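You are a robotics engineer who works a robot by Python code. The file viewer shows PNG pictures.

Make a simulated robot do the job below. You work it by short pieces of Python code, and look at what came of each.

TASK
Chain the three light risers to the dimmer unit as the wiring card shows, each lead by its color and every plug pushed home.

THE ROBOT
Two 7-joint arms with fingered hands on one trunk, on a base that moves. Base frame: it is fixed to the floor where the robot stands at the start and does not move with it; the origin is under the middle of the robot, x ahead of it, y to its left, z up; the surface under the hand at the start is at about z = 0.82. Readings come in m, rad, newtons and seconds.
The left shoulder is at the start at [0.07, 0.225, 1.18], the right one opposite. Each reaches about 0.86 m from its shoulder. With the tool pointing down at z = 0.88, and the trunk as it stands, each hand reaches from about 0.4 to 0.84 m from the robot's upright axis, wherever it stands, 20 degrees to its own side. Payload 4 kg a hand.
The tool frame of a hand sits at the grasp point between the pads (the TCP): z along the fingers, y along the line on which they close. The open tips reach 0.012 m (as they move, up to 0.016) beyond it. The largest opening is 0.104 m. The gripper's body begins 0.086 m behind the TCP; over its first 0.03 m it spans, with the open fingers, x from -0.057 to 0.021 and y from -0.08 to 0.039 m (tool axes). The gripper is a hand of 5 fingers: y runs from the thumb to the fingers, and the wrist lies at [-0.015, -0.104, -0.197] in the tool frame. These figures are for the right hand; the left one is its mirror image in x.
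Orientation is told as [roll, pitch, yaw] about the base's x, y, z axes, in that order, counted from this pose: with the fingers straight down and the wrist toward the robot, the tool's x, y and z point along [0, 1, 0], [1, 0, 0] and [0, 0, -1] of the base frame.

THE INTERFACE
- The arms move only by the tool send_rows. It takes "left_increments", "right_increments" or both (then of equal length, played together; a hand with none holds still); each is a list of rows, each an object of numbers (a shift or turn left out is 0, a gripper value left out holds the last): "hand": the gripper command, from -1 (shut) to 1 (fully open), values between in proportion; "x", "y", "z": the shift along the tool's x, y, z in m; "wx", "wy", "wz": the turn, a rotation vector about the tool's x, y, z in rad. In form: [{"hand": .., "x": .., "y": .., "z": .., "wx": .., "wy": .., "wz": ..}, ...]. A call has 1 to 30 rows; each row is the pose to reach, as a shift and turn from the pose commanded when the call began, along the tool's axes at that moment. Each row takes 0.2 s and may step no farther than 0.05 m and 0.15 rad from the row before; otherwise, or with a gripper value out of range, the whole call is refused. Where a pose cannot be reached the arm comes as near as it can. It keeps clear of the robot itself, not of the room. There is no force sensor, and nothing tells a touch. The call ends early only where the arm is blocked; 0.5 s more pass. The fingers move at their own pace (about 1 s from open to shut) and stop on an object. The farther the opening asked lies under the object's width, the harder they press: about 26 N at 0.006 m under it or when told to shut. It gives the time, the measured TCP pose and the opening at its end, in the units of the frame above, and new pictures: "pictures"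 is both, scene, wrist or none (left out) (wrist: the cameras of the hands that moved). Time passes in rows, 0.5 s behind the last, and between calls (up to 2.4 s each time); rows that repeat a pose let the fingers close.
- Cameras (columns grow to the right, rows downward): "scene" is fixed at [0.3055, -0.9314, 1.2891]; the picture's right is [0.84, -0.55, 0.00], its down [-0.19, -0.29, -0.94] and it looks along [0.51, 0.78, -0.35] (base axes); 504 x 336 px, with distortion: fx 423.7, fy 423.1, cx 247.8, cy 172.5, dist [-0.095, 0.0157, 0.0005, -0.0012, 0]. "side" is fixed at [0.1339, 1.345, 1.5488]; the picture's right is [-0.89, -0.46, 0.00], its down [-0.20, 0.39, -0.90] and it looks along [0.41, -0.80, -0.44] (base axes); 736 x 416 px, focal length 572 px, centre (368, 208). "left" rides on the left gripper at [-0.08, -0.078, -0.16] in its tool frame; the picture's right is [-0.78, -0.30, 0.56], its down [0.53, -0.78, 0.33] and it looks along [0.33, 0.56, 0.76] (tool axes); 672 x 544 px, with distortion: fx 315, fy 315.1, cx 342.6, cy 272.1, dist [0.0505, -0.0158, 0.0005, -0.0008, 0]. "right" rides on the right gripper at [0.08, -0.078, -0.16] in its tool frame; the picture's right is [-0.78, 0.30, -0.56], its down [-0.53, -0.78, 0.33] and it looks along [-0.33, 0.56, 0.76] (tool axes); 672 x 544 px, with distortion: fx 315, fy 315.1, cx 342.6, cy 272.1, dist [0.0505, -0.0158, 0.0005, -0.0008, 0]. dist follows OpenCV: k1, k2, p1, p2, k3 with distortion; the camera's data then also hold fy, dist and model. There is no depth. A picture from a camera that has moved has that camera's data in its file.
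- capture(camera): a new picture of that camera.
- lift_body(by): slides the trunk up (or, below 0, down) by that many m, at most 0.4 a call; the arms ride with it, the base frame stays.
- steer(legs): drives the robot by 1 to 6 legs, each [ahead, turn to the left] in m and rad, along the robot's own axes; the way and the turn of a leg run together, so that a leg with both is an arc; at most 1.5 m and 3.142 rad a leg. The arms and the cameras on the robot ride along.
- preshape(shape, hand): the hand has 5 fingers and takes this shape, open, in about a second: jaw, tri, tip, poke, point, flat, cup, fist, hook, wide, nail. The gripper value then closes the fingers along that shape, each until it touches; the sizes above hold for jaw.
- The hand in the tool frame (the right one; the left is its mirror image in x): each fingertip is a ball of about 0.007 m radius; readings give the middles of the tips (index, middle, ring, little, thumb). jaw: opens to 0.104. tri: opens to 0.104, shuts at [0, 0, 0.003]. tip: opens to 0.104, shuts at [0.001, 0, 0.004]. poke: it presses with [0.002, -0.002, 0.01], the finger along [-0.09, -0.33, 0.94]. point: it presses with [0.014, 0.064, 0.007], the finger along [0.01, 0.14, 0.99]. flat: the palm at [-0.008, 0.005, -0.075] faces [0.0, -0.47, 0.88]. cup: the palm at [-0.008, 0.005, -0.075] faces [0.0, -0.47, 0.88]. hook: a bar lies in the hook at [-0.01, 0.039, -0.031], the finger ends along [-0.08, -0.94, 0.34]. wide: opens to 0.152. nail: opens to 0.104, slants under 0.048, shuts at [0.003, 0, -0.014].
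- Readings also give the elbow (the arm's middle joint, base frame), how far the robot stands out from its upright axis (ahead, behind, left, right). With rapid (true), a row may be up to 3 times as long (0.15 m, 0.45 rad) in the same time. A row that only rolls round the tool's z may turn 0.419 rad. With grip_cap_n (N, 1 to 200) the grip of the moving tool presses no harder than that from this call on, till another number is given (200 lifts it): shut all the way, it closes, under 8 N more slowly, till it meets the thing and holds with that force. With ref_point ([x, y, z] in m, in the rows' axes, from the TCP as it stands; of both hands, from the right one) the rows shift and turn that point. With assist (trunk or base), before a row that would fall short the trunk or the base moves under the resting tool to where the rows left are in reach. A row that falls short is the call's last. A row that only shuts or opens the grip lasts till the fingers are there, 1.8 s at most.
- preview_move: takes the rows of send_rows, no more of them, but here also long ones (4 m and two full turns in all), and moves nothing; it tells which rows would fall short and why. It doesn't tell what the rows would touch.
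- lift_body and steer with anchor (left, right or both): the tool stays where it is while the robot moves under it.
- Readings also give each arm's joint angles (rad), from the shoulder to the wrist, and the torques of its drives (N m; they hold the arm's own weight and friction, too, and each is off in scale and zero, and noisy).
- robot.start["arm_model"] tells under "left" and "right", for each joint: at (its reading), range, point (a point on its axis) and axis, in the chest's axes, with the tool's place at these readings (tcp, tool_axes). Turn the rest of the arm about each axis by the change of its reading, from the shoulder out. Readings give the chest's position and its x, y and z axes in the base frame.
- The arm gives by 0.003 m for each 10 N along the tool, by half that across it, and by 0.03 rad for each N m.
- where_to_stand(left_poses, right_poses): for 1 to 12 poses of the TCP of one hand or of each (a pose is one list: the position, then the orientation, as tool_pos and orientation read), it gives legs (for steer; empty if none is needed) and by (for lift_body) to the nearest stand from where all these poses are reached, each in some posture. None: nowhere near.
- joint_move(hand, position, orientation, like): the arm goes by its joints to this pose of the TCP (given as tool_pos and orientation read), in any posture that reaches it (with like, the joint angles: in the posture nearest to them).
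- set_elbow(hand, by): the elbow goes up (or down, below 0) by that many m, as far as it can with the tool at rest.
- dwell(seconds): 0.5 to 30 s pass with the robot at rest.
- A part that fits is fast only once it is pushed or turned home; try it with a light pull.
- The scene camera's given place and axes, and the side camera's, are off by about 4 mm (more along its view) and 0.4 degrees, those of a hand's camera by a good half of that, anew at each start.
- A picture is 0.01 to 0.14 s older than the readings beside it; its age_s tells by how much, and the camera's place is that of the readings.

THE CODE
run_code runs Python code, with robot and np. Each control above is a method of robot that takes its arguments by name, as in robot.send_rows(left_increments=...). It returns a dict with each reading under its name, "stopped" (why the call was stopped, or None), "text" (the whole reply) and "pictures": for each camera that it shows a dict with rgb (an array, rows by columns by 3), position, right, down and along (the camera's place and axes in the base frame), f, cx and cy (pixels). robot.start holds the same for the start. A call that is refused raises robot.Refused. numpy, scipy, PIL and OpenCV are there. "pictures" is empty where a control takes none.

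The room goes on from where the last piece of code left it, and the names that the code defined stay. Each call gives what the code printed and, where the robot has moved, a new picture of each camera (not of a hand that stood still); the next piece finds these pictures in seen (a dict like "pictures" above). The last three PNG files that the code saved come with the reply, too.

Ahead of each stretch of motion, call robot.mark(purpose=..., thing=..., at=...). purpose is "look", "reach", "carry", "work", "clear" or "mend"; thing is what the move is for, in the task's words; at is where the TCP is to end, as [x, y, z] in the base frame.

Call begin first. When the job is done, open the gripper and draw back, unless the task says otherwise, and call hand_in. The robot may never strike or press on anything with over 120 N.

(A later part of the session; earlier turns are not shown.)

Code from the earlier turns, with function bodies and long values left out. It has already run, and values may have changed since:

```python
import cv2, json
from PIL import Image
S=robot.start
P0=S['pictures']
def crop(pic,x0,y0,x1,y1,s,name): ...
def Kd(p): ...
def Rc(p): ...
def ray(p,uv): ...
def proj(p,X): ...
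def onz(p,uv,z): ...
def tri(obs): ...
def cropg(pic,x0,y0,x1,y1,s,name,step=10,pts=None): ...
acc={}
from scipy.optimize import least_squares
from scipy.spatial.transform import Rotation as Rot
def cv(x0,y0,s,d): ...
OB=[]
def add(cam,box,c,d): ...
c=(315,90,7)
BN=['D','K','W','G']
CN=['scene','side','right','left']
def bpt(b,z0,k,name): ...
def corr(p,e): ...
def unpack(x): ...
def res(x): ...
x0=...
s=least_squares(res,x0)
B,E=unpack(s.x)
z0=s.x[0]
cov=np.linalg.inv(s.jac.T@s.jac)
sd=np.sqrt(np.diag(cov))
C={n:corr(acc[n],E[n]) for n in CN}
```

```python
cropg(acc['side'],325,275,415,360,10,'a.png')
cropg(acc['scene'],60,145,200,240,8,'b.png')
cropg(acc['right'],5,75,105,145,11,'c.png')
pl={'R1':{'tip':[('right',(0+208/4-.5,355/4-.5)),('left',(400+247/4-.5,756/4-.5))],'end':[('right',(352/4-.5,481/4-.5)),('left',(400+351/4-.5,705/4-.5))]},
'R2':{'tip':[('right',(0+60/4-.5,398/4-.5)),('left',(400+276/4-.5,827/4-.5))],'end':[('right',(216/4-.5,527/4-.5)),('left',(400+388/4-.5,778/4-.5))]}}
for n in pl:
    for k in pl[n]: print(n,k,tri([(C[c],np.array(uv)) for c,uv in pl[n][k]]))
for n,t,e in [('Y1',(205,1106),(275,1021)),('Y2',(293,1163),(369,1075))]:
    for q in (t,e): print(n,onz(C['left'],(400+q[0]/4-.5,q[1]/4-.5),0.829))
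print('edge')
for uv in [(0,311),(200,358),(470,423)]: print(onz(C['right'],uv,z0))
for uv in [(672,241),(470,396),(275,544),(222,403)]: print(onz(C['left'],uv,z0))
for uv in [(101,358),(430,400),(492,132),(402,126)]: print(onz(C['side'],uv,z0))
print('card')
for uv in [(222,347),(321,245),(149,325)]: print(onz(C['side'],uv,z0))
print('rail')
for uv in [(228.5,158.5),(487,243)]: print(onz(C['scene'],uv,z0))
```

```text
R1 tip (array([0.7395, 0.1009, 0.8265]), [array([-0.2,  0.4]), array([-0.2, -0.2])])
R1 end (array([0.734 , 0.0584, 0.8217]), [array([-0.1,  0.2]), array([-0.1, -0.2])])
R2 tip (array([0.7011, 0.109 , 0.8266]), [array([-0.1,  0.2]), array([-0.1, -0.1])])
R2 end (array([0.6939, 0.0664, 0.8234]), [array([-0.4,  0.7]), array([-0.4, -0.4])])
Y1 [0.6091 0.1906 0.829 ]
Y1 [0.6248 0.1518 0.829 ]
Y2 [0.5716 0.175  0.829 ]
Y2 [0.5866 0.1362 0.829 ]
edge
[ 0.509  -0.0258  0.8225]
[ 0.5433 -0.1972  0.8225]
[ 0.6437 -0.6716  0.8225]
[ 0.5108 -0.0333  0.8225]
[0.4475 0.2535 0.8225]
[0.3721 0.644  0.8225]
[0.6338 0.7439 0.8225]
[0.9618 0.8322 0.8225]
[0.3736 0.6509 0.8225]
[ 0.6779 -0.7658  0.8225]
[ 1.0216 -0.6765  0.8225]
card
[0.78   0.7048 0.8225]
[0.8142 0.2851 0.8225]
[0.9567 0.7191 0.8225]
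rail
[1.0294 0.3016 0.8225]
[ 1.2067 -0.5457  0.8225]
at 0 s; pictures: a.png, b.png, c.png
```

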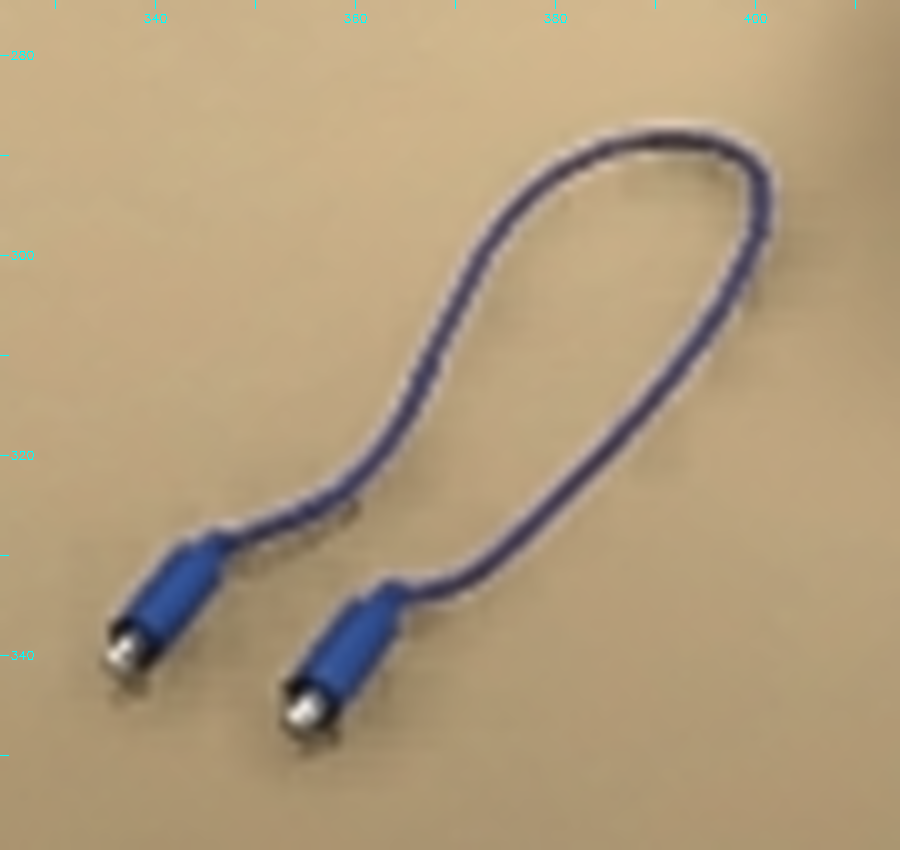

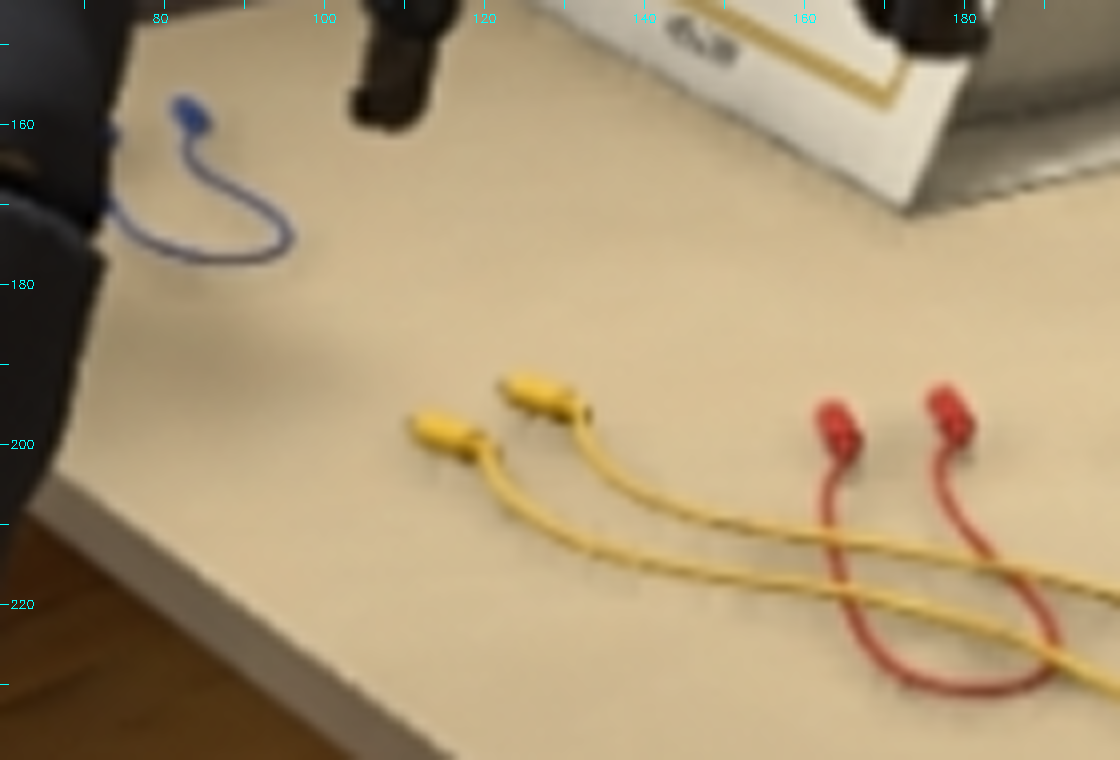

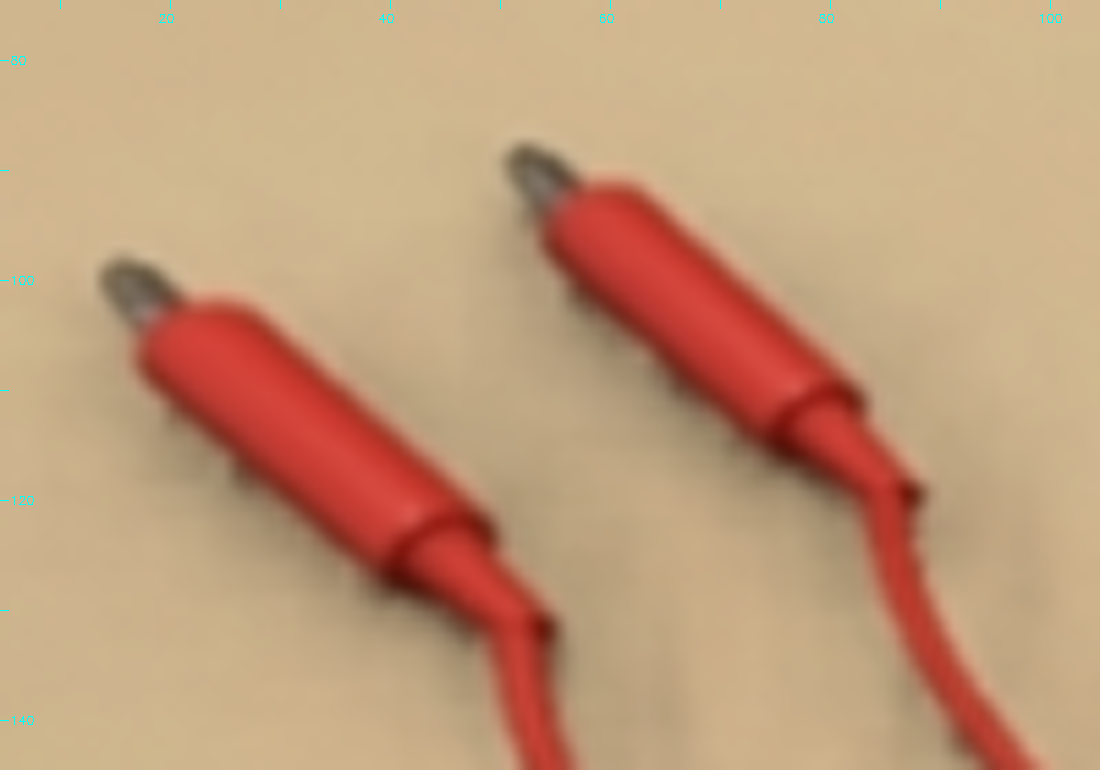

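```python
for n,t,e in [('B1',(122,655),(225,542)),('B2',(303,711),(400,593))]:
    for q in (t,e): print(n,onz(C['side'],(325+q[0]/10-.5,275+q[1]/10-.5),0.828))
# plug sizes
f=lambda q:onz(C['right'],(5+q[0]/11-.5,75+q[1]/11-.5),z0+.0055)
o,v1=ray(C['right'],(5+265/11-.5,75+473/11-.5));o,v2=ray(C['right'],(5+343/11-.5,75+395/11-.5))
c_=f((304,434)); ax=f((120,275))-f((530,622)); print('len',np.linalg.norm(ax)); ax/=np.linalg.norm(ax)
n1=np.cross(v1,ax);n2=np.cross(v2,ax);n1/=np.linalg.norm(n1);n2/=np.linalg.norm(n2); print('dia',np.arccos(n1@n2)*np.linalg.norm(np.cross(c_-o,ax)))
for q in [(115,270),(190,335),(440,550),(530,622)]: print(f(q),(f(q)-f((115,270)))@ax)
def clen(p,pts,z):
    X=np.array([onz(p,u,z) for u in pts]); return np.linalg.norm(np.diff(X,axis=0),axis=1).sum()
print('blue',clen(C['side'],[(325+a/10-.5,275+b/10-.5) for a,b in [(225,542),(350,490),(410,410),(480,260),(560,175),(670,138),(750,160),(762,220),(700,350),(580,480),(470,580),(400,593)]],z0+.002))
g=lambda L:[(315+a/7-.5,90+b/7-.5) for a,b in L]
print('red',clen(C['side'],g([(522,872),(620,848),(700,790),(780,750),(840,745),(867,765),(830,815),(730,870),(650,898),(600,900)]),z0+.002))
print('yel',clen(C['side'],g([(680,1028),(735,990),(753,930),(735,860),(695,785),(658,710),(652,640),(680,590),(735,575),(790,587),(817,630),(800,690),(782,750),(795,820),(835,905),(850,965),(820,1010),(790,1032)]),z0+.002))
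AM=S['arm_model']
def fk(side,q,full=False):
    m=AM[side]; R=np.eye(3);t=np.zeros(3); pts=[];axs=[]
    for i in range(7):
        a=np.array(m['axis'][i]);a=a/np.linalg.norm(a);p=np.array(m['point'][i])
        pts.append(R@p+t);axs.append(R@a)
        Ri=Rot.from_rotvec(a*(q[i]-m['at'][i])).as_matrix()
        t=R@(p-Ri@p)+t; R=R@Ri
    T=R@np.array(m['tcp'])+t; Rt=R@np.array(m['tool_axes']).T
    return (T,Rt,np.array(pts),np.array(axs)) if full else (T,Rt)
def ik(side,p,R,q0,it=60):
    rg=np.array(AM[side]['range']); q=np.clip(np.array(q0,float),rg[:,0],rg[:,1]); mid=rg.mean(1); hw=(rg[:,1]-rg[:,0])/2
    for k in range(it):
        T,Rt,pts,axs=fk(side,q,True)
        e=np.r_[p-T,0.3*Rot.from_matrix(R@Rt.T).as_rotvec()]
        J=np.vstack([np.cross(axs,T-pts).T,0.3*axs.T])
        Ji=J.T@np.linalg.inv(J@J.T+1e-4*np.eye(6))
        u=(q-mid)/hw
        dq=Ji@e+(np.eye(7)-Ji@J)@(-0.3*u**5)*(k<it-10)
        dq*=min(1,0.4/np.abs(dq).max()); q=np.clip(q+dq,rg[:,0],rg[:,1])
    T,Rt=fk(side,q); err=np.linalg.norm(np.r_[p-T,0.3*Rot.from_matrix(R@Rt.T).as_rotvec()])
    return q,err,np.min(np.minimum(q-rg[:,0],rg[:,1]-q))
def Rz(a): return Rot.from_euler('z',a).as_matrix()
R00=np.array([[0,1,0],[1,0,0],[0,0,-1.]]).T
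def R_of(o): return Rot.from_euler('xyz',o).as_matrix()@R00
def o_of(R): return Rot.from_matrix(R@R00.T).as_euler('xyz')
def plugR(psi,tilt,roll=0):
    d=np.array([np.cos(psi),np.sin(psi),0]);dn=np.array([0,0,-1.])
    z=np.cos(tilt)*dn+np.sin(tilt)*d;x=np.cos(tilt)*d-np.sin(tilt)*dn
    return Rot.from_rotvec(d*roll).as_matrix()@np.array([x,np.cross(z,x),z]).T
def tochest(st,p,R):
    Rb=Rz(st[2]); return Rb.T@(np.array(p)-[st[0],st[1],st[3]]),Rb.T@R
rad=np.radians
JK={'DO':('D','OUT'),'KI':('K','IN'),'KO':('K','OUT'),'WI':('W','IN'),'WO':('W','OUT'),'GI':('G','IN')}
def poses(tilt,roll):
    P={}
    for n,(b,k) in JK.items():
        psi=B[b][2];d=np.array([np.cos(psi),np.sin(psi),0])
        P[n]=(bpt(B[b],z0,k,b)-0.015*d,plugR(psi,tilt,roll))
    P['R1']=(np.array([.737,.08,.832]),plugR(rad(82),tilt));P['Y1']=(np.array([.617,.171,.832]),plugR(rad(112),tilt))
    return P
qR0=np.array(S['right_joint angles']);qL0=np.array(S['left_joint angles'])
for st in [(0.3,-0.1,rad(-10),1.18),(0.3,-0.2,rad(-20),1.18),(0.33,-0.2,rad(0),1.18),(0.33,-0.25,rad(12),1.18)]:
  for roll in (0,25):
    print(st,roll)
    for n,(p,R) in poses(rad(28),rad(roll)).items():
        q,e,m=ik('right',*tochest(st,p,R),qR0); print('  ',n,q.round(2),round(e,4),round(m,2))
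cropg(acc['side'],480,0,736,416,3,'a.png',20)
```

```text
B1 [0.5904 0.5927 0.828 ]
B1 [0.5894 0.5535 0.828 ]
B2 [0.5514 0.5912 0.828 ]
B2 [0.5511 0.5517 0.828 ]
len 0.04344385753298047
dia 0.010580149182421046
[0.7008 0.108  0.828 ] 0.0
[0.6991 0.1003 0.828 ] -0.007930205628251422
[0.6935 0.0741 0.828 ] -0.03468326649104086
[0.692  0.0649 0.828 ] -0.04403095657740172
blue 0.3734679598039644
red 0.39078962608419177
yel 0.9199379090248083
(0.3, -0.1, np.float64(-0.17453292519943295), 1.18) 0
   DO [ 0.5  -0.4  -1.02  1.33 -0.63 -1.96  2.13] 0.0298 0.0
   KI [ 0.31 -0.   -0.51  1.89 -0.45 -1.63  1.49] 0.0 0.38
   KO [ 0.4   0.13 -0.43  1.81 -0.28 -1.56  1.48] 0.0 0.45
   WI [ 0.88  0.07 -0.56  1.01 -0.22 -1.38  1.8 ] 0.0 0.47
   WO [ 0.93  0.13 -0.49  0.89 -0.17 -1.25  1.71] 0.0 0.53
   GI [-0.02  0.23  0.02  2.24 -0.25 -1.59  1.34] 0.0 0.27
   R1 [ 0.64 -0.15 -1.34  1.62  0.01 -1.36  1.61] 0.0 0.25
   Y1 [ 0.61 -0.25 -1.48  1.62  0.2  -1.2   1.29] 0.0 0.15
(0.3, -0.1, np.float64(-0.17453292519943295), 1.18) 25
   DO [ 0.52 -0.3  -0.91  1.56 -0.19 -1.89  2.28] 0.0 0.1
   KI [ 0.65  0.43 -0.76  1.84  0.45 -1.65  2.  ] 0.0 0.36
   KO [ 0.7   0.52 -0.71  1.71  0.55 -1.54  1.88] 0.0 0.47
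   WI [ 0.98  0.17 -0.53  0.92  0.31 -1.36  1.75] 0.0 0.57
   WO [ 1.07  0.19 -0.43  0.68  0.32 -1.24  1.58] 0.0 0.59
   GI [ 0.1   0.97 -0.21  2.13  0.68 -1.47  2.02] 0.0 0.39
   R1 [ 0.64 -0.15 -1.34  1.62  0.01 -1.36  1.61] 0.0 0.25
   Y1 [ 0.61 -0.25 -1.48  1.62  0.2  -1.2   1.29] 0.0 0.15
(0.3, -0.2, np.float64(-0.3490658503988659), 1.18) 0
   DO [ 0.69 -0.4  -1.36  0.93 -0.25 -1.97  2.41] 0.2696 0.0
   KI [ 0.53 -0.18 -0.94  1.59 -0.39 -1.7   1.79] 0.0 0.23
   KO [ 0.61 -0.06 -0.88  1.56 -0.26 -1.62  1.76] 0.0 0.34
   WI [ 1.16 -0.3  -1.12  0.51  0.12 -1.26  2.1 ] 0.0 0.1
   WO [ 1.18 -0.24 -1.    0.42  0.08 -1.14  1.98] 0.0 0.16
   GI [ 0.07 -0.03 -0.39  2.15 -0.57 -1.64  1.37] 0.0 0.36
   R1 [ 0.67 -0.4  -1.51  1.16  0.03 -1.22  1.65] 0.1378 0.0
   Y1 [ 0.44 -0.4  -1.54  1.2   0.14 -1.09  1.13] 0.1903 0.0
(0.3, -0.2, np.float64(-0.3490658503988659), 1.18) 25
   DO [ 0.86 -0.4  -1.35  1.09  0.27 -1.73  2.66] 0.1361 0.0
   KI [ 0.82  0.06 -1.06  1.6   0.39 -1.64  2.13] 0.0 0.37
   KO [ 0.87  0.15 -1.    1.52  0.48 -1.54  2.02] 0.0 0.46
   WI [ 1.21 -0.19 -1.01  0.51  0.56 -1.18  1.95] 0.0 0.21
   WO [ 1.32 -0.25 -0.73  0.12  0.45 -0.99  1.69] 0.0012 0.09
   GI [ 0.45  0.58 -0.66  2.12  0.44 -1.73  2.1 ] 0.0 0.28
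   R1 [ 0.67 -0.4  -1.51  1.16  0.03 -1.22  1.65] 0.1378 0.0
   Y1 [ 0.44 -0.4  -1.54  1.2   0.14 -1.09  1.13] 0.1903 0.0
(0.33, -0.2, np.float64(0.0), 1.18) 0
   DO [ 0.54 -0.4  -1.03  1.18 -0.62 -2.01  2.32] 0.0847 0.0
   KI [ 0.15 -0.15 -0.52  1.99 -0.74 -1.7   1.52] 0.0 0.26
   KO [ 0.2  -0.05 -0.37  2.   -0.59 -1.65  1.45] 0.0 0.35
   WI [ 0.63 -0.01 -0.32  1.36 -0.51 -1.58  1.73] 0.0 0.39
   WO [ 0.65  0.09 -0.23  1.34 -0.44 -1.5   1.65] 0.0 0.49
   GI [-0.27  0.01 -0.02  2.48 -0.56 -1.61  1.36] 0.0 0.03
   R1 [ 0.64 -0.29 -1.37  1.47 -0.09 -1.44  1.77] 0.0 0.11
   Y1 [ 0.63 -0.4  -1.5   1.38  0.09 -1.2   1.47] 0.0158 0.0
(0.33, -0.2, np.float64(0.0), 1.18) 25
   DO [ 0.47 -0.4  -0.9   1.48 -0.33 -1.94  2.41] 0.0038 0.0
   KI [ 0.34  0.15 -0.5   2.03  0.03 -1.88  1.89] 0.0 0.12
   KO [ 0.48  0.46 -0.57  1.98  0.35 -1.75  2.03] 0.0 0.26
   WI [ 0.71  0.19 -0.34  1.37  0.1  -1.62  1.87] 0.0 0.39
   WO [ 0.74  0.3  -0.28  1.29  0.19 -1.55  1.78] 0.0 0.46
   GI [-0.25  0.77  0.02  2.46  0.44 -1.7   2.14] 0.0 0.06
   R1 [ 0.64 -0.29 -1.37  1.47 -0.09 -1.44  1.77] 0.0 0.11
   Y1 [ 0.63 -0.4  -1.5   1.38  0.09 -1.2   1.47] 0.0158 0.0
(0.33, -0.25, np.float64(0.20943951023931956), 1.18) 0
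   DO [ 0.57 -0.4  -0.86  1.14 -0.69 -2.01  2.36] 0.0742 0.0
   KI [ 0.08 -0.18 -0.42  2.06 -0.87 -1.74  1.55] 0.0 0.22
   KO [ 0.1  -0.09 -0.25  2.09 -0.72 -1.68  1.46] 0.0 0.31
   WI [ 0.51 -0.05 -0.07  1.54 -0.7  -1.61  1.64] 0.0 0.35
   WO [ 0.51  0.04  0.05  1.54 -0.61 -1.54  1.54] 0.0 0.44
   GI [-0.44 -0.05  0.    2.51 -0.68 -1.63  1.49] 0.0364 0.0
   R1 [ 0.68 -0.25 -1.29  1.42 -0.12 -1.5   1.86] 0.0 0.15
   Y1 [ 0.75 -0.4  -1.46  1.3   0.11 -1.21  1.63] 0.0 0.0
(0.33, -0.25, np.float64(0.20943951023931956), 1.18) 25
   DO [ 0.46 -0.4  -0.75  1.48 -0.45 -1.96  2.44] 0.0031 0.0
   KI [ 0.17 -0.07 -0.24  2.14 -0.29 -1.9   1.67] 0.0 0.1
   KO [ 0.25  0.35 -0.28  2.12  0.14 -1.88  1.94] 0.0 0.13
   WI [ 0.54  0.15 -0.03  1.58 -0.11 -1.73  1.78] 0.0 0.28
   WO [ 0.54  0.34 -0.03  1.53  0.09 -1.67  1.78] 0.0 0.33
   GI [-0.46  0.39  0.28  2.51  0.22 -1.81  1.94] 0.0453 0.0
   R1 [ 0.68 -0.25 -1.29  1.42 -0.12 -1.5   1.86] 0.0 0.15
   Y1 [ 0.75 -0.4  -1.46  1.3   0.11 -1.21  1.63] 0.0 0.0
at 0 s; pictures: a.png
```

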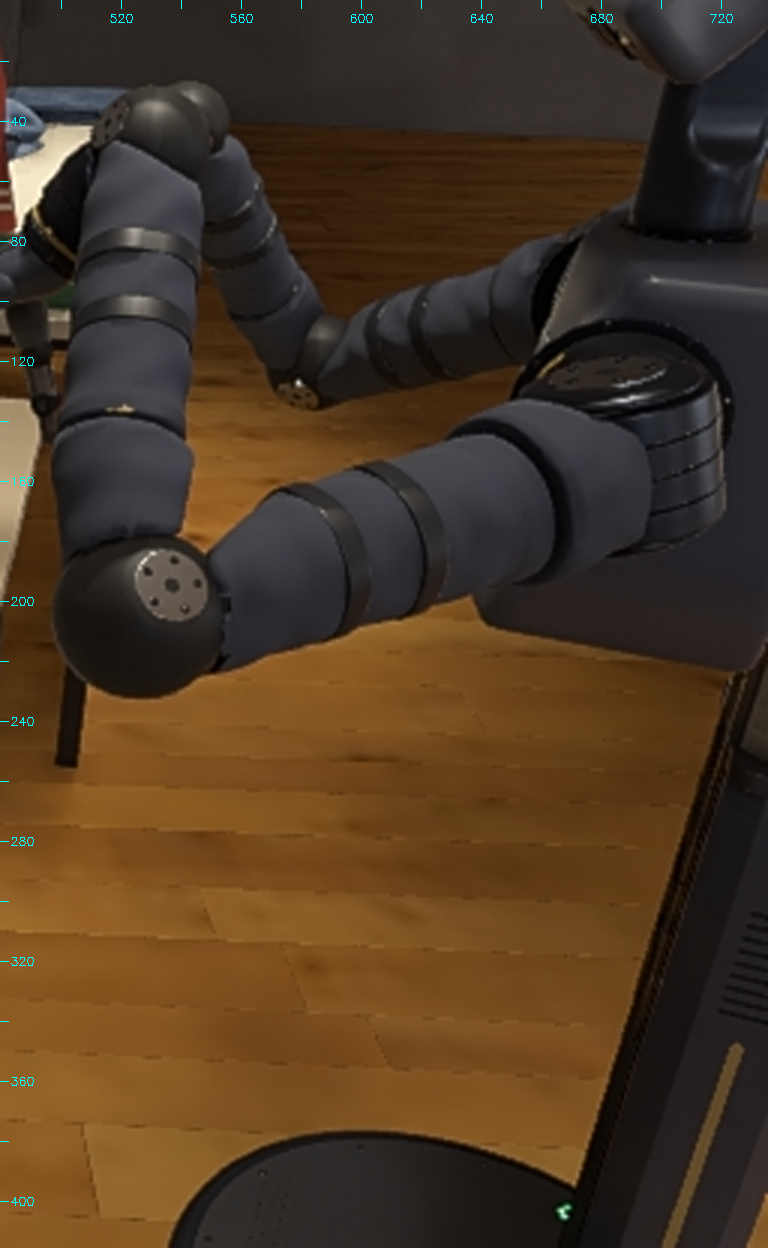

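```python
for roll in (0,25):
    P=poses(rad(28),rad(roll))
    L=[list(map(float,np.r_[p,o_of(R)])) for p,R in P.values()]
    r=robot.where_to_stand(right_poses=L); print(r['text'])
def rowsto(p0,R0,plist,hand=None):
    rows=[]
    for i,(p,R) in enumerate(plist):
        t=R0.T@(np.array(p)-p0); w=Rot.from_matrix(R0.T@R).as_rotvec()
        row=dict(x=float(t[0]),y=float(t[1]),z=float(t[2]),wx=float(w[0]),wy=float(w[1]),wz=float(w[2]))
        if hand is not None and hand[i] is not None: row['hand']=float(hand[i])
        rows.append(row)
    return rows
p0=np.array(S['right_tool_pos']);R0=R_of(S['right_orientation'])
P=poses(rad(28),rad(0))
r=robot.preview_move(right_increments=rowsto(p0,R0,[(P['R1'][0]+[0,0,.05],P['R1'][1]),P['R1']])); print(r)
for uv,y in [((639,207),0.13),((725,224),0.13),((660,90),.13)]:
    o,v=ray(C['side'],uv); print(o+v*(y-o[1])/v[1])
print(onz(C['side'],(601,377),0.25),onz(C['side'],(538,412),0.25))
```

```text
legs: [[0.375, 0.0]]
by: -0.1
legs: [[0.0, -0.464], [0.3354, 0.0], [0.0, 0.726]]
by: -0.1
{'stopped': None, 'text': 'every row is in reach\nright fingertips at the last pose, as now bent (base frame): [[0.794, 0.078, 0.832], [0.793, 0.064, 0.824], [0.791, 0.047, 0.819], [0.786, 0.025, 0.829], [0.677, 0.089, 0.831]]', 'every row is in reach': '', 'right fingertips at the last pose, as now bent (base frame)': [[0.794, 0.078, 0.832], [0.793, 0.064, 0.824], [0.791, 0.047, 0.819], [0.786, 0.025, 0.829], [0.677, 0.089, 0.831]], 'pictures': {}}
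[0.1206 0.13   1.0158]
[-0.0373  0.13    1.0134]
[0.1308 0.13   1.263 ]
[ 0.1134 -0.2359  0.25  ] [0.2602 0.0033 0.25  ]
at 0 s; pictures: scene, side
```

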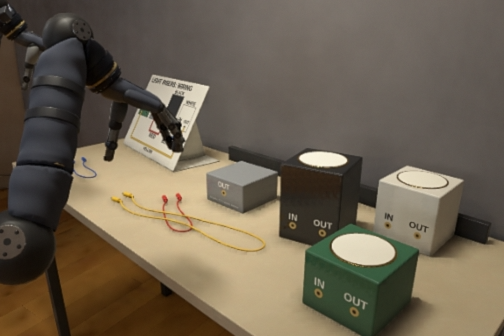

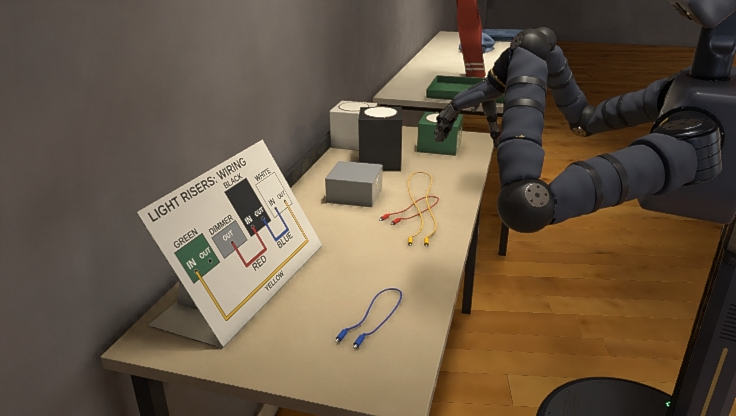

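```python
Z={}
for sd_ in ('right','left'):
    T,Rt,pts,axs=fk(sd_,np.zeros(7),True); Z[sd_]=(T,Rt,pts,axs); print(T,'\n',Rt,'\n',pts,'\n',axs.round(3))
```

```text
[ 0.0347 -0.2101 -0.8604] 
 [[ 0.      0.7988 -0.6016]
 [ 1.     -0.      0.    ]
 [ 0.     -0.6016 -0.7988]] 
 [[ 0.0698 -0.155   0.0001]
 [ 0.0698 -0.225   0.0001]
 [ 0.0698 -0.225  -0.099 ]
 [ 0.0898 -0.225  -0.3299]
 [ 0.0699 -0.2251 -0.4291]
 [ 0.07   -0.2251 -0.6399]
 [ 0.0699 -0.2251 -0.695 ]] 
 [[ 0. -1.  0.]
 [-1.  0. -0.]
 [ 0.  0. -1.]
 [ 0. -1. -0.]
 [ 0.  0. -1.]
 [ 0. -1.  0.]
 [ 0.  0. -1.]]
[ 0.0347  0.2099 -0.8603] 
 [[ 0.0001  0.7989 -0.6015]
 [ 1.     -0.0001  0.0001]
 [ 0.     -0.6015 -0.7989]] 
 [[ 0.0698  0.155   0.0001]
 [ 0.0698  0.225   0.0001]
 [ 0.0698  0.225  -0.0989]
 [ 0.0898  0.225  -0.3299]
 [ 0.0698  0.2249 -0.4291]
 [ 0.0699  0.2249 -0.6399]
 [ 0.0699  0.225  -0.6949]] 
 [[ 0. -1.  0.]
 [ 1.  0.  0.]
 [-0.  0.  1.]
 [ 0. -1.  0.]
 [-0.  0.  1.]
 [ 0. -1. -0.]
 [-0.  0.  1.]]
at 0 s; pictures: none, as the robot has not moved
```

```python
def Ry(a): return np.array([[np.cos(a),0,np.sin(a)],[0,1,0],[-np.sin(a),0,np.cos(a)]])
E0=np.array([.02,0,-.33]);F0=np.array([-.02,0,-.31])
q4s=np.linspace(0.13,2.6,300); d4=np.array([np.linalg.norm(E0+Ry(-a)@F0) for a in q4s])
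SW=np.radians(np.arange(-60,151,5.))
def aik(side,p,R,sw=SW):
    sg=-1 if side=='right' else 1
    T0,Rt0,pts,_=Z[side]; Sh=pts[1]; Rw=R@Rt0.T
    W=p-Rw@(T0-pts[5])-Sh; D=np.linalg.norm(W)
    if D>d4[0] or D<d4[-1]: return None
    q4=np.interp(-D,-d4,q4s); w0=E0+Ry(-q4)@F0; u0=w0/np.linalg.norm(w0); e0=E0-u0*(E0@u0); e0/=np.linalg.norm(e0)
    u=W/D; dn=np.array([0,0,-1.]); a=dn-u*(dn@u); a/=np.linalg.norm(a); b=np.cross(u,a)*sg
    e=np.cos(sw)[:,None]*a+np.sin(sw)[:,None]*b
    M=np.stack([np.tile(u,(len(sw),1)),e,np.cross(u,e)],2)@np.array([u0,e0,np.cross(u0,e0)])
    A=Rot.from_matrix(M).as_euler('YXZ'); q1=-A[:,0];q2=sg*A[:,1];q3=sg*A[:,2]
    Mw=np.transpose(M@Ry(-q4),(0,2,1))@Rw
    Bq=Rot.from_matrix(Mw).as_euler('ZYZ')
    q=np.c_[q1,q2,q3,np.full(len(sw),q4),sg*Bq[:,0],-Bq[:,1],sg*Bq[:,2]]
    rg=np.array(AM[side]['range']); m=np.minimum(q-rg[:,0],rg[:,1]-q).min(1)
    return q,m,M@E0+Sh,W+Sh
import warnings; warnings.filterwarnings('ignore')
p,R=tochest((0,0,0,1.1794),np.array(S['right_tool_pos']),R_of(S['right_orientation']))
q,m,El,W=aik('right',p,R); i=np.argmin(np.abs(q-qR0).sum(1)); print(q[i],np.degrees(SW[i]),El[i])
p,R=tochest((0,0,0,1.1794),np.array(S['left_tool_pos']),R_of(S['left_orientation']))
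q,m,El,W=aik('left',p,R); i=np.argmin(np.abs(q-qL0).sum(1)); print(q[i],np.degrees(SW[i]),El[i])
def best(st,p,R,side='right',zmin=0.95):
    r=aik(side,*tochest(st,p,R))
    if r is None: return -1,None,None,None
    q,m,El,W=r; sc=np.minimum(m,(El[:,2]+st[3]-zmin)*5+0.3); i=np.argmax(sc)
    return sc[i],q[i],Rz(st[2])@El[i]+[st[0],st[1],st[3]],np.degrees(SW[i])
for roll in (0,20,35):
    P=poses(rad(25),rad(roll)); out=[]
    for x in (.24,.28,.32,.36):
      for y in np.arange(-.15,.16,.05):
        if x*np.cos(.213)+y*np.sin(.213)>0.34: continue
        for h in (-25,-15,-5,5,15):
          for z in (1.12,1.18,1.24,1.3):
            st=(x,y,rad(h),z); sc=[best(st,*v)[0] for v in P.values()]; out.append((min(sc),x,y,h,z,*sc))
    out.sort(reverse=True); print(roll,list(P)); print(np.array(out[:6]).round(2))
```

```text
[ 0.9326  0.5313 -0.3472  2.0035  0.6637 -2.0243  0.5612] 35.0 [ 0.3123 -0.3863 -0.1563]
[ 1.2844  0.8571 -0.6006  2.1695  1.1759 -2.0024  0.9375] 55.0 [ 0.2899  0.4671 -0.0475]
0 ['DO', 'KI', 'KO', 'WI', 'WO', 'GI', 'R1', 'Y1']
[[ 0.4   0.32  0.1   5.    1.3   0.4   0.65  0.84  0.88  0.47  0.69  0.52  0.46]
 [ 0.38  0.32  0.1  15.    1.3   0.39  0.58  0.76  1.04  0.72  0.63  0.43  0.38]
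 [ 0.35  0.28  0.05 15.    1.3   0.35  0.63  0.8   0.93  0.61  0.66  0.57  0.53]
 [ 0.35  0.32  0.05 15.    1.3   0.35  0.52  0.68  0.93  0.91  0.61  0.49  0.47]
 [ 0.32  0.24  0.   15.    1.3   0.32  0.7   0.86  0.74  0.34  0.67  0.75  0.7 ]
 [ 0.32  0.32  0.05  5.    1.3   0.32  0.61  0.76  0.96  0.72  0.65  0.59  0.56]]
20 ['DO', 'KI', 'KO', 'WI', 'WO', 'GI', 'R1', 'Y1']
[[ 0.38  0.32  0.05 15.    1.3   0.38  0.6   0.8   1.02  0.65  0.66  0.49  0.47]
 [ 0.35  0.28  0.   15.    1.3   0.35  0.66  0.84  0.9   0.53  0.67  0.65  0.63]
 [ 0.35  0.32  0.   15.    1.3   0.35  0.54  0.71  1.    0.87  0.63  0.58  0.58]
 [ 0.35  0.32  0.05  5.    1.3   0.38  0.69  0.89  0.84  0.35  0.72  0.59  0.56]
 [ 0.34  0.32 -0.05 15.    1.24  0.34  0.37  0.52  0.84  0.99  0.37  0.53  0.56]
 [ 0.34  0.32  0.    5.    1.3   0.34  0.64  0.81  0.97  0.66  0.65  0.69  0.65]]
35 ['DO', 'KI', 'KO', 'WI', 'WO', 'GI', 'R1', 'Y1']
[[ 0.41  0.32  0.   15.    1.3   0.41  0.66  0.86  0.96  0.56  0.62  0.58  0.58]
 [ 0.41  0.36 -0.1  15.    1.3   0.41  0.45  0.58  0.91  1.08  0.45  0.59  0.46]
 [ 0.4   0.28 -0.05 15.    1.3   0.41  0.73  0.91  0.84  0.4   0.64  0.75  0.66]
 [ 0.39  0.32 -0.05  5.    1.3   0.39  0.7   0.88  0.91  0.56  0.66  0.64  0.51]
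 [ 0.39  0.28 -0.1  15.    1.3   0.39  0.7   0.85  0.94  0.66  0.59  0.66  0.51]
 [ 0.38  0.32 -0.05 15.    1.3   0.38  0.6   0.77  1.08  0.81  0.62  0.67  0.64]]
at 0 s; pictures: none, as the robot has not moved
```

```python
LOG=[]
def show(r,side='right'):
    print('t',r['time_s'],'stopped',r['stopped'],'| pos',r[side+'_tool_pos'],'ori',r[side+'_orientation'],'w',r[side+'_width'])
    print('  q',r[side+'_joint angles'],'tau',r[side+'_joint torques'],'elbow',r[side+'_elbow'])
    print('  tips',r[side+'_fingertips'],'chest',r.get('chest position'))
robot.mark(purpose='reach',thing='yellow lead',at=[0.579,0.156,0.833])
r=robot.lift_body(by=0.12); show(r)
r=robot.steer(legs=[[0.29,0.2]]); print(r['text'])
r=robot.preshape(shape='tip',hand='right'); print(r['text'])
```

```text
t 2.0 stopped None | pos [0.5411, -0.2289, 1.1912] ori [0.0, 0.0, 0.001] w 0.1036
  q [0.939, 0.559, -0.37, 2.011, 0.689, -2.009, 0.588] tau [12.97, 1.69, 2.84, 1.64, -0.21, 0.46, -0.02] elbow [0.3061, -0.3948, 1.1482]
  tips [[0.0057, 0.0577, 0.0035], [-0.0109, 0.0588, 0.0039], [-0.0281, 0.0589, 0.0], [-0.0433, 0.0575, -0.0194], [-0.0009, -0.0588, 0.0017]] chest [0.0001, 0.0001, 1.3001]
time_s: 4.2
left_tool_pos: [0.6964, 0.3515, 1.2656]
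left_orientation: [0.0, -0.001, 0.203]
left_width: 0.1038
left_shape: jaw
left_fingertips: [[-0.0052, 0.0585, 0.0029], [0.0111, 0.0593, 0.0036], [0.0283, 0.0604, 0.0002], [0.0433, 0.0572, -0.0185], [-0.0002, -0.0591, 0.0028]]
left_joint angles: [1.278, 0.85, -0.593, 2.171, 1.169, -2.011, 0.937]
left_joint torques: [13.66, 2.06, 7.05, -0.68, -0.76, 0.35, -0.11]
left_elbow: [0.4778, 0.5459, 1.2506]
right_tool_pos: [0.8627, -0.086, 1.194]
right_orientation: [0.001, -0.002, 0.203]
right_width: 0.1036
right_shape: jaw
right_fingertips: [[0.0057, 0.0577, 0.0035], [-0.0109, 0.0588, 0.0039], [-0.0281, 0.0589, 0.0], [-0.0433, 0.0575, -0.0194], [-0.0009, -0.0588, 0.0017]]
right_joint angles: [0.941, 0.559, -0.37, 2.011, 0.691, -2.011, 0.588]
right_joint torques: [11.99, 2.21, 2.8, 1.98, -0.31, 0.66, 0.02]
right_elbow: [0.6728, -0.2939, 1.1474]
trunk travel left (down, up): [-0.795, 0.145]
robot x, y, heading: [0.2918, 0.0272, 0.202]
stands out: [0.614, 0.27, 0.545, 0.47]
chest position: [0.286, 0.0292, 1.3005]
chest axes: [[0.9791, 0.2034, 0.0021], [-0.2034, 0.9791, 0.0003], [-0.002, -0.0007, 1.0]]
time_s: 5.1
left_tool_pos: [0.6985, 0.3526, 1.2619]
left_orientation: [-0.001, -0.001, 0.207]
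left_width: 0.1038
left_shape: jaw
left_fingertips: [[-0.0052, 0.0585, 0.0029], [0.0111, 0.0593, 0.0036], [0.0283, 0.0604, 0.0002], [0.0433, 0.0572, -0.0185], [-0.0002, -0.0591, 0.0028]]
left_joint angles: [1.278, 0.85, -0.593, 2.171, 1.169, -2.011, 0.937]
left_joint torques: [13.78, 1.9, 7.19, -1.0, -0.58, 0.3, -0.15]
left_elbow: [0.4778, 0.5459, 1.2506]
right_tool_pos: [0.8644, -0.0849, 1.1921]
right_orientation: [0.001, -0.001, 0.203]
right_width: 0.1027
right_shape: tip
right_fingertips: [[0.0011, 0.0585, 0.003], [-0.0085, -0.0037, -0.0457], [-0.0242, -0.0065, -0.0525], [-0.0363, -0.0092, -0.0558], [-0.0009, -0.0588, 0.0017]]
right_joint angles: [0.941, 0.557, -0.37, 2.011, 0.691, -2.011, 0.59]
right_joint torques: [13.22, 1.82, 2.74, 1.73, -0.23, 0.55, -0.06]
right_elbow: [0.6728, -0.2939, 1.1474]
trunk travel left (down, up): [-0.795, 0.145]
robot x, y, heading: [0.2917, 0.0272, 0.202]
stands out: [0.607, 0.27, 0.545, 0.47]
chest position: [0.2887, 0.0303, 1.3007]
chest axes: [[0.9791, 0.2035, -0.0005], [-0.2035, 0.9791, -0.0001], [0.0005, 0.0002, 1.0]]
at 5 s; pictures: scene, right, left, side
```

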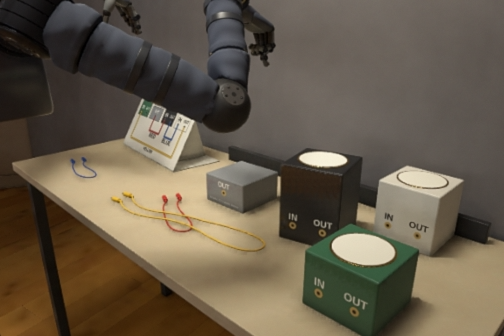

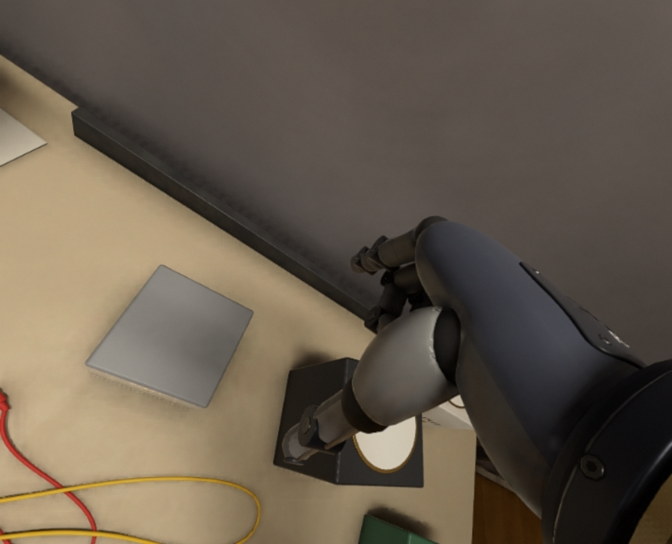

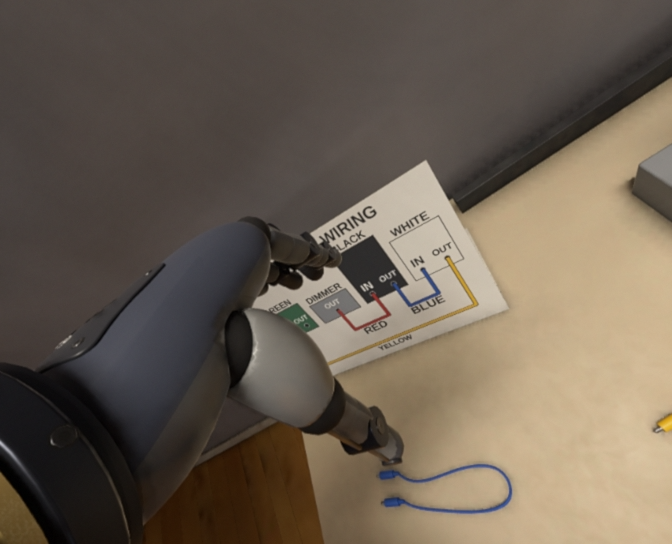

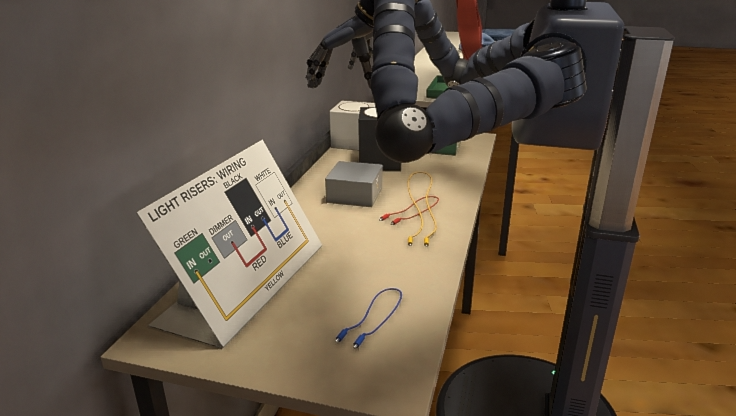

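```python
print({k:v for k,v in seen['right'].items() if k!='rgb'})
r=robot.capture(camera='right'); print(r.keys()); print(r['text'])
pr=r['pictures']['right']; print({k:v for k,v in pr.items() if k!='rgb'})
def snap(cam,n=4):
    ims=[]
    for i in range(n):
        r=robot.capture(camera=cam); p=r['pictures'][cam]; ims.append(p['rgb'].astype(float))
    p=dict(p); p['rgb']=np.mean(ims,0).round().astype(np.uint8); return p
V1=snap('right'); VL1=snap('left')
def bright(im,g=0.6): return (255*(im/255.)**g).astype(np.uint8)
cropg(bright(V1['rgb']),270,200,460,480,4,'a.png')
cropg(bright(seen['side']['rgb']),295,10,405,110,8,'b.png')
cropg(bright(seen['scene']['rgb']),220,0,300,80,10,'c.png')
```

```text
{'position': array([ 0.7726, -0.0229,  1.3519]), 'right': array([ 0.4479, -0.6988,  0.5577]), 'down': array([-0.6514, -0.6823, -0.3318]), 'along': array([ 0.6124, -0.2147, -0.7608]), 'f': 315.0, 'cx': 342.6, 'cy': 272.1, 'fy': 315.1, 'dist': array([ 0.0505, -0.0158,  0.0005, -0.0008,  0.    ]), 'model': 'radial', 'age_s': 0.124}
dict_keys(['stopped', 'text', 'taken', 'pictures'])
taken
{'position': array([ 0.7726, -0.0229,  1.3519]), 'right': array([ 0.4479, -0.6988,  0.5577]), 'down': array([-0.6514, -0.6823, -0.3318]), 'along': array([ 0.6124, -0.2147, -0.7608]), 'f': 315.0, 'cx': 342.6, 'cy': 272.1, 'fy': 315.1, 'dist': array([ 0.0505, -0.0158,  0.0005, -0.0008,  0.    ]), 'model': 'radial', 'age_s': 0.124}
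at 5 s; pictures: a.png, b.png, c.png
```

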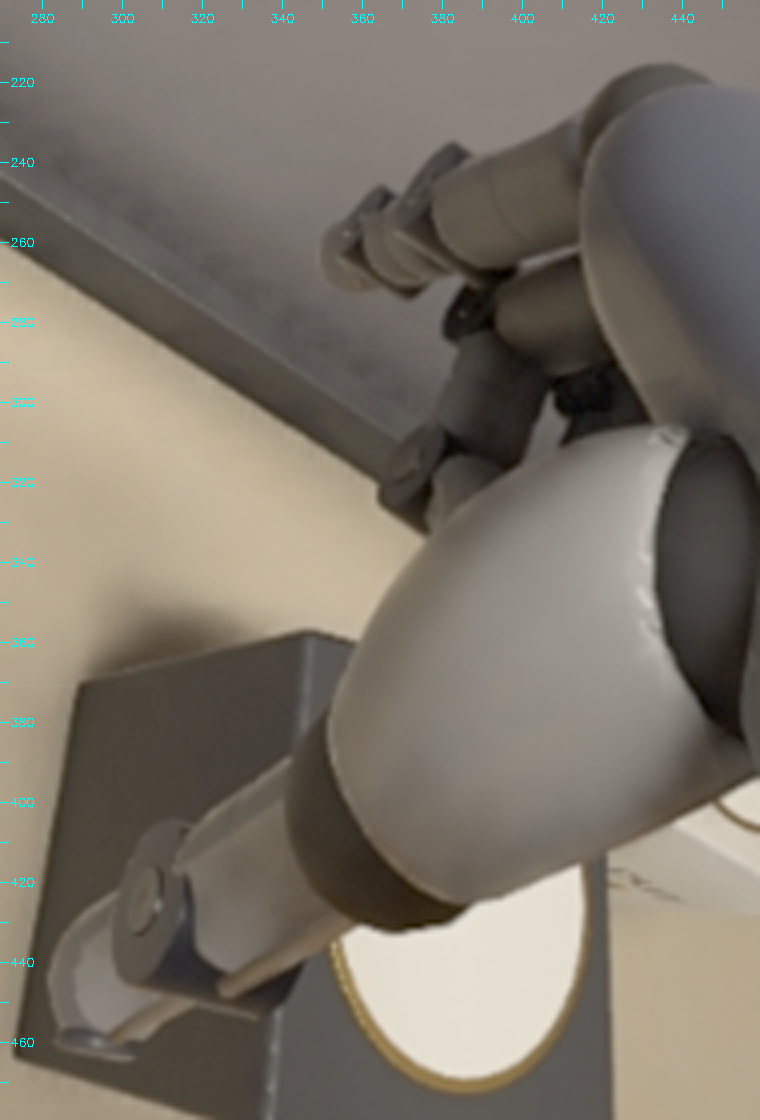

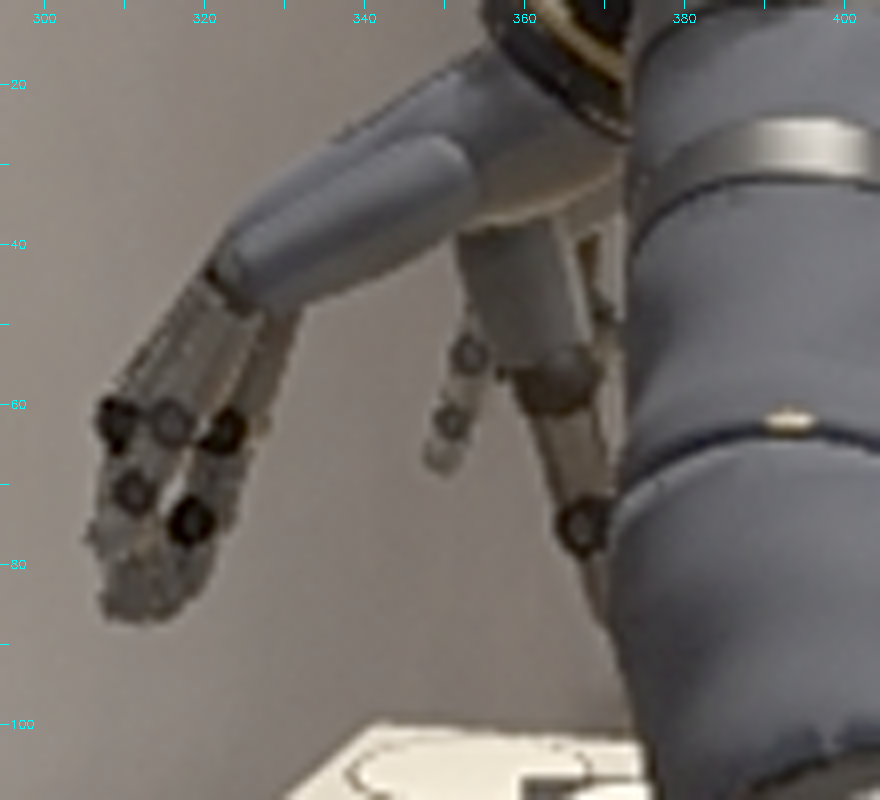

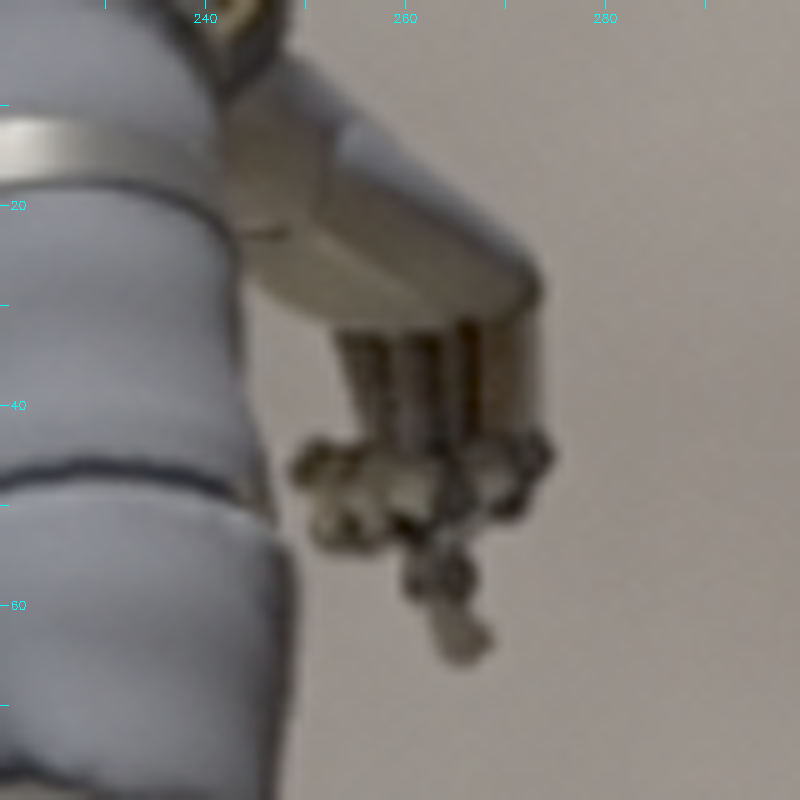

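```python
from scipy.spatial.transform import Slerp
CAMT={'right':np.array([.08,-.078,-.16]),'left':np.array([-.08,-.078,-.16])}
CAMR={s_:Rc(P0[s_])@np.array(AM[s_]['tool_axes']).T for s_ in ('right','left')}   # tool -> camera
def toolpose(p,side='right'):
    R=Rc(p).T@CAMR[side]; U,_,Vt=np.linalg.svd(R);R=U@Vt
    return np.array(p['position'])-R@CAMT[side],R
CMD={'right':toolpose(V1),'left':toolpose(VL1,'left')}
print(CMD['right'][0],o_of(CMD['right'][1]),CMD['left'][0],o_of(CMD['left'][1]))
def hv(w): return float(np.clip(w/0.052-1,-1,1))
def path(start,wps,v=0.04,w=0.12,blend=0.03,nmin=2,ease=True):
    pts=[start]+list(wps); Ps=np.array([p for p,R in pts],float); Rs=Rot.from_matrix([R for p,R in pts])
    seg=np.array([max(np.linalg.norm(Ps[i+1]-Ps[i])/v,(Rs[i].inv()*Rs[i+1]).magnitude()/w,1e-6) for i in range(len(wps))])
    c=np.r_[0,np.cumsum(seg)]; L=c[-1]; sl=Slerp(c,Rs)
    ss=np.linspace(0,L,600); X=np.array([np.interp(ss,c,Ps[:,k]) for k in range(3)]).T
    if len(wps)>1 and blend>0:
        k=int(min(blend/v,L/4)/L*600)
        if k>0:
            Xp=np.vstack([2*X[0]-X[k:0:-1],X,2*X[-1]-X[-2:-k-2:-1]]); ker=np.ones(2*k+1)/(2*k+1)
            X=np.array([np.convolve(Xp[:,j],ker,'valid') for j in range(3)]).T
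    n=max(nmin,int(np.ceil(L+(2 if ease else 0)-1e-6)))
    sp=np.ones(n)
    if ease and n>=4: sp[0]=sp[-1]=.33; sp[1]=sp[-2]=.7
    u=np.cumsum(sp)/sp.sum()*L; u[-1]=L
    return [(np.array([np.interp(a,ss,X[:,k]) for k in range(3)]),sl(min(a,L)).as_matrix()) for a in u]
last={}
def go(wps,side='right',hand=None,pics='both',prev=False,pl=None,**kw):
    ex={k:kw.pop(k) for k in ('grip_cap_n','assist') if k in kw}
    if pl is None: pl=path(CMD[side],wps,**kw)
    hs=hand if isinstance(hand,list) else [hand]*len(pl)
    if prev:
        print(len(pl),'rows'); idx=list(range(len(pl))) if len(pl)<=30 else list(np.linspace(0,len(pl)-1,30).astype(int))
        print(robot.preview_move(**{side+'_increments':rowsto(*CMD[side],[pl[i] for i in idx])})['text']); return pl
    for i in range(0,len(pl),30):
        part=pl[i:i+30]; a=dict(ex)
        if pics and i+30>=len(pl): a['pictures']=pics
        r=robot.send_rows(**{side+'_increments':rowsto(*CMD[side],part,hs[i:i+30])},**a)
        CMD[side]=part[-1]
        if r['stopped']: print('STOPPED',r['text']); break
    last['r']=r; LOG.append((side,CMD[side],r)); show(r,side)
    extra=[l for l in r['text'].split('\n') if ':' not in l or 'short' in l]
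    if extra: print(extra)
    if side in r['pictures']:
        T,R=toolpose(r['pictures'][side],side)
        print('  cam-TCP',T,'minus cmd (mm)',(T-CMD[side][0])*1000,'rot(mrad)',Rot.from_matrix(R@CMD[side][1].T).as_rotvec()*1000)
    return r
TILT=rad(30)
def dvec(psi): return np.array([np.cos(psi),np.sin(psi),0])
psi=rad(111.1); tipY2=np.array([.5716,.175,.828]); g=tipY2-0.024*dvec(psi)
hov=(g+[0,0,.06],plugR(psi,TILT))
pl=go([(hov[0]+[.02,-.02,.06],hov[1]),hov],prev=True)
ST=(0.289,0.030,0.204,1.3005)
for p,R in pl[::3]+[pl[-1]]:
    q,m,El,W=aik('right',*tochest(ST,p,R)); ok=np.degrees(SW[m>0.05]); print(p,W,ok.min() if len(ok) else None,ok.max() if len(ok) else None)
```

```text
[ 0.8653 -0.0857  1.192 ] [-0.0017 -0.0001  0.204 ] [0.699  0.3522 1.2632] [-0.0001 -0.0016  0.2065]
15 rows
every row is in reach
right fingertips at the last pose, as now bent (base frame): [[0.632, 0.176, 0.887], [0.586, 0.123, 0.925], [0.59, 0.106, 0.922], [0.592, 0.094, 0.919], [0.523, 0.133, 0.888]]
[ 0.8575 -0.0793  1.1849] [ 0.4304 -0.2404  0.0816] 45.0 125.00000000000001
[ 0.7941 -0.0271  1.1265] [ 0.3822 -0.2049  0.0202] 35.0 125.00000000000001
[0.7236 0.031  1.0616] [ 0.3298 -0.1646 -0.0522] 5.0 130.0
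[0.6532 0.089  0.9967] [ 0.2785 -0.1227 -0.1289] -25.0 130.0
[0.5918 0.141  0.9228] [ 0.2342 -0.0799 -0.2144] -40.0 119.99999999999999
[0.5802 0.1526 0.888 ] [ 0.2252 -0.0662 -0.2491] -40.0 115.0
at 5 s; pictures: scene, side
```

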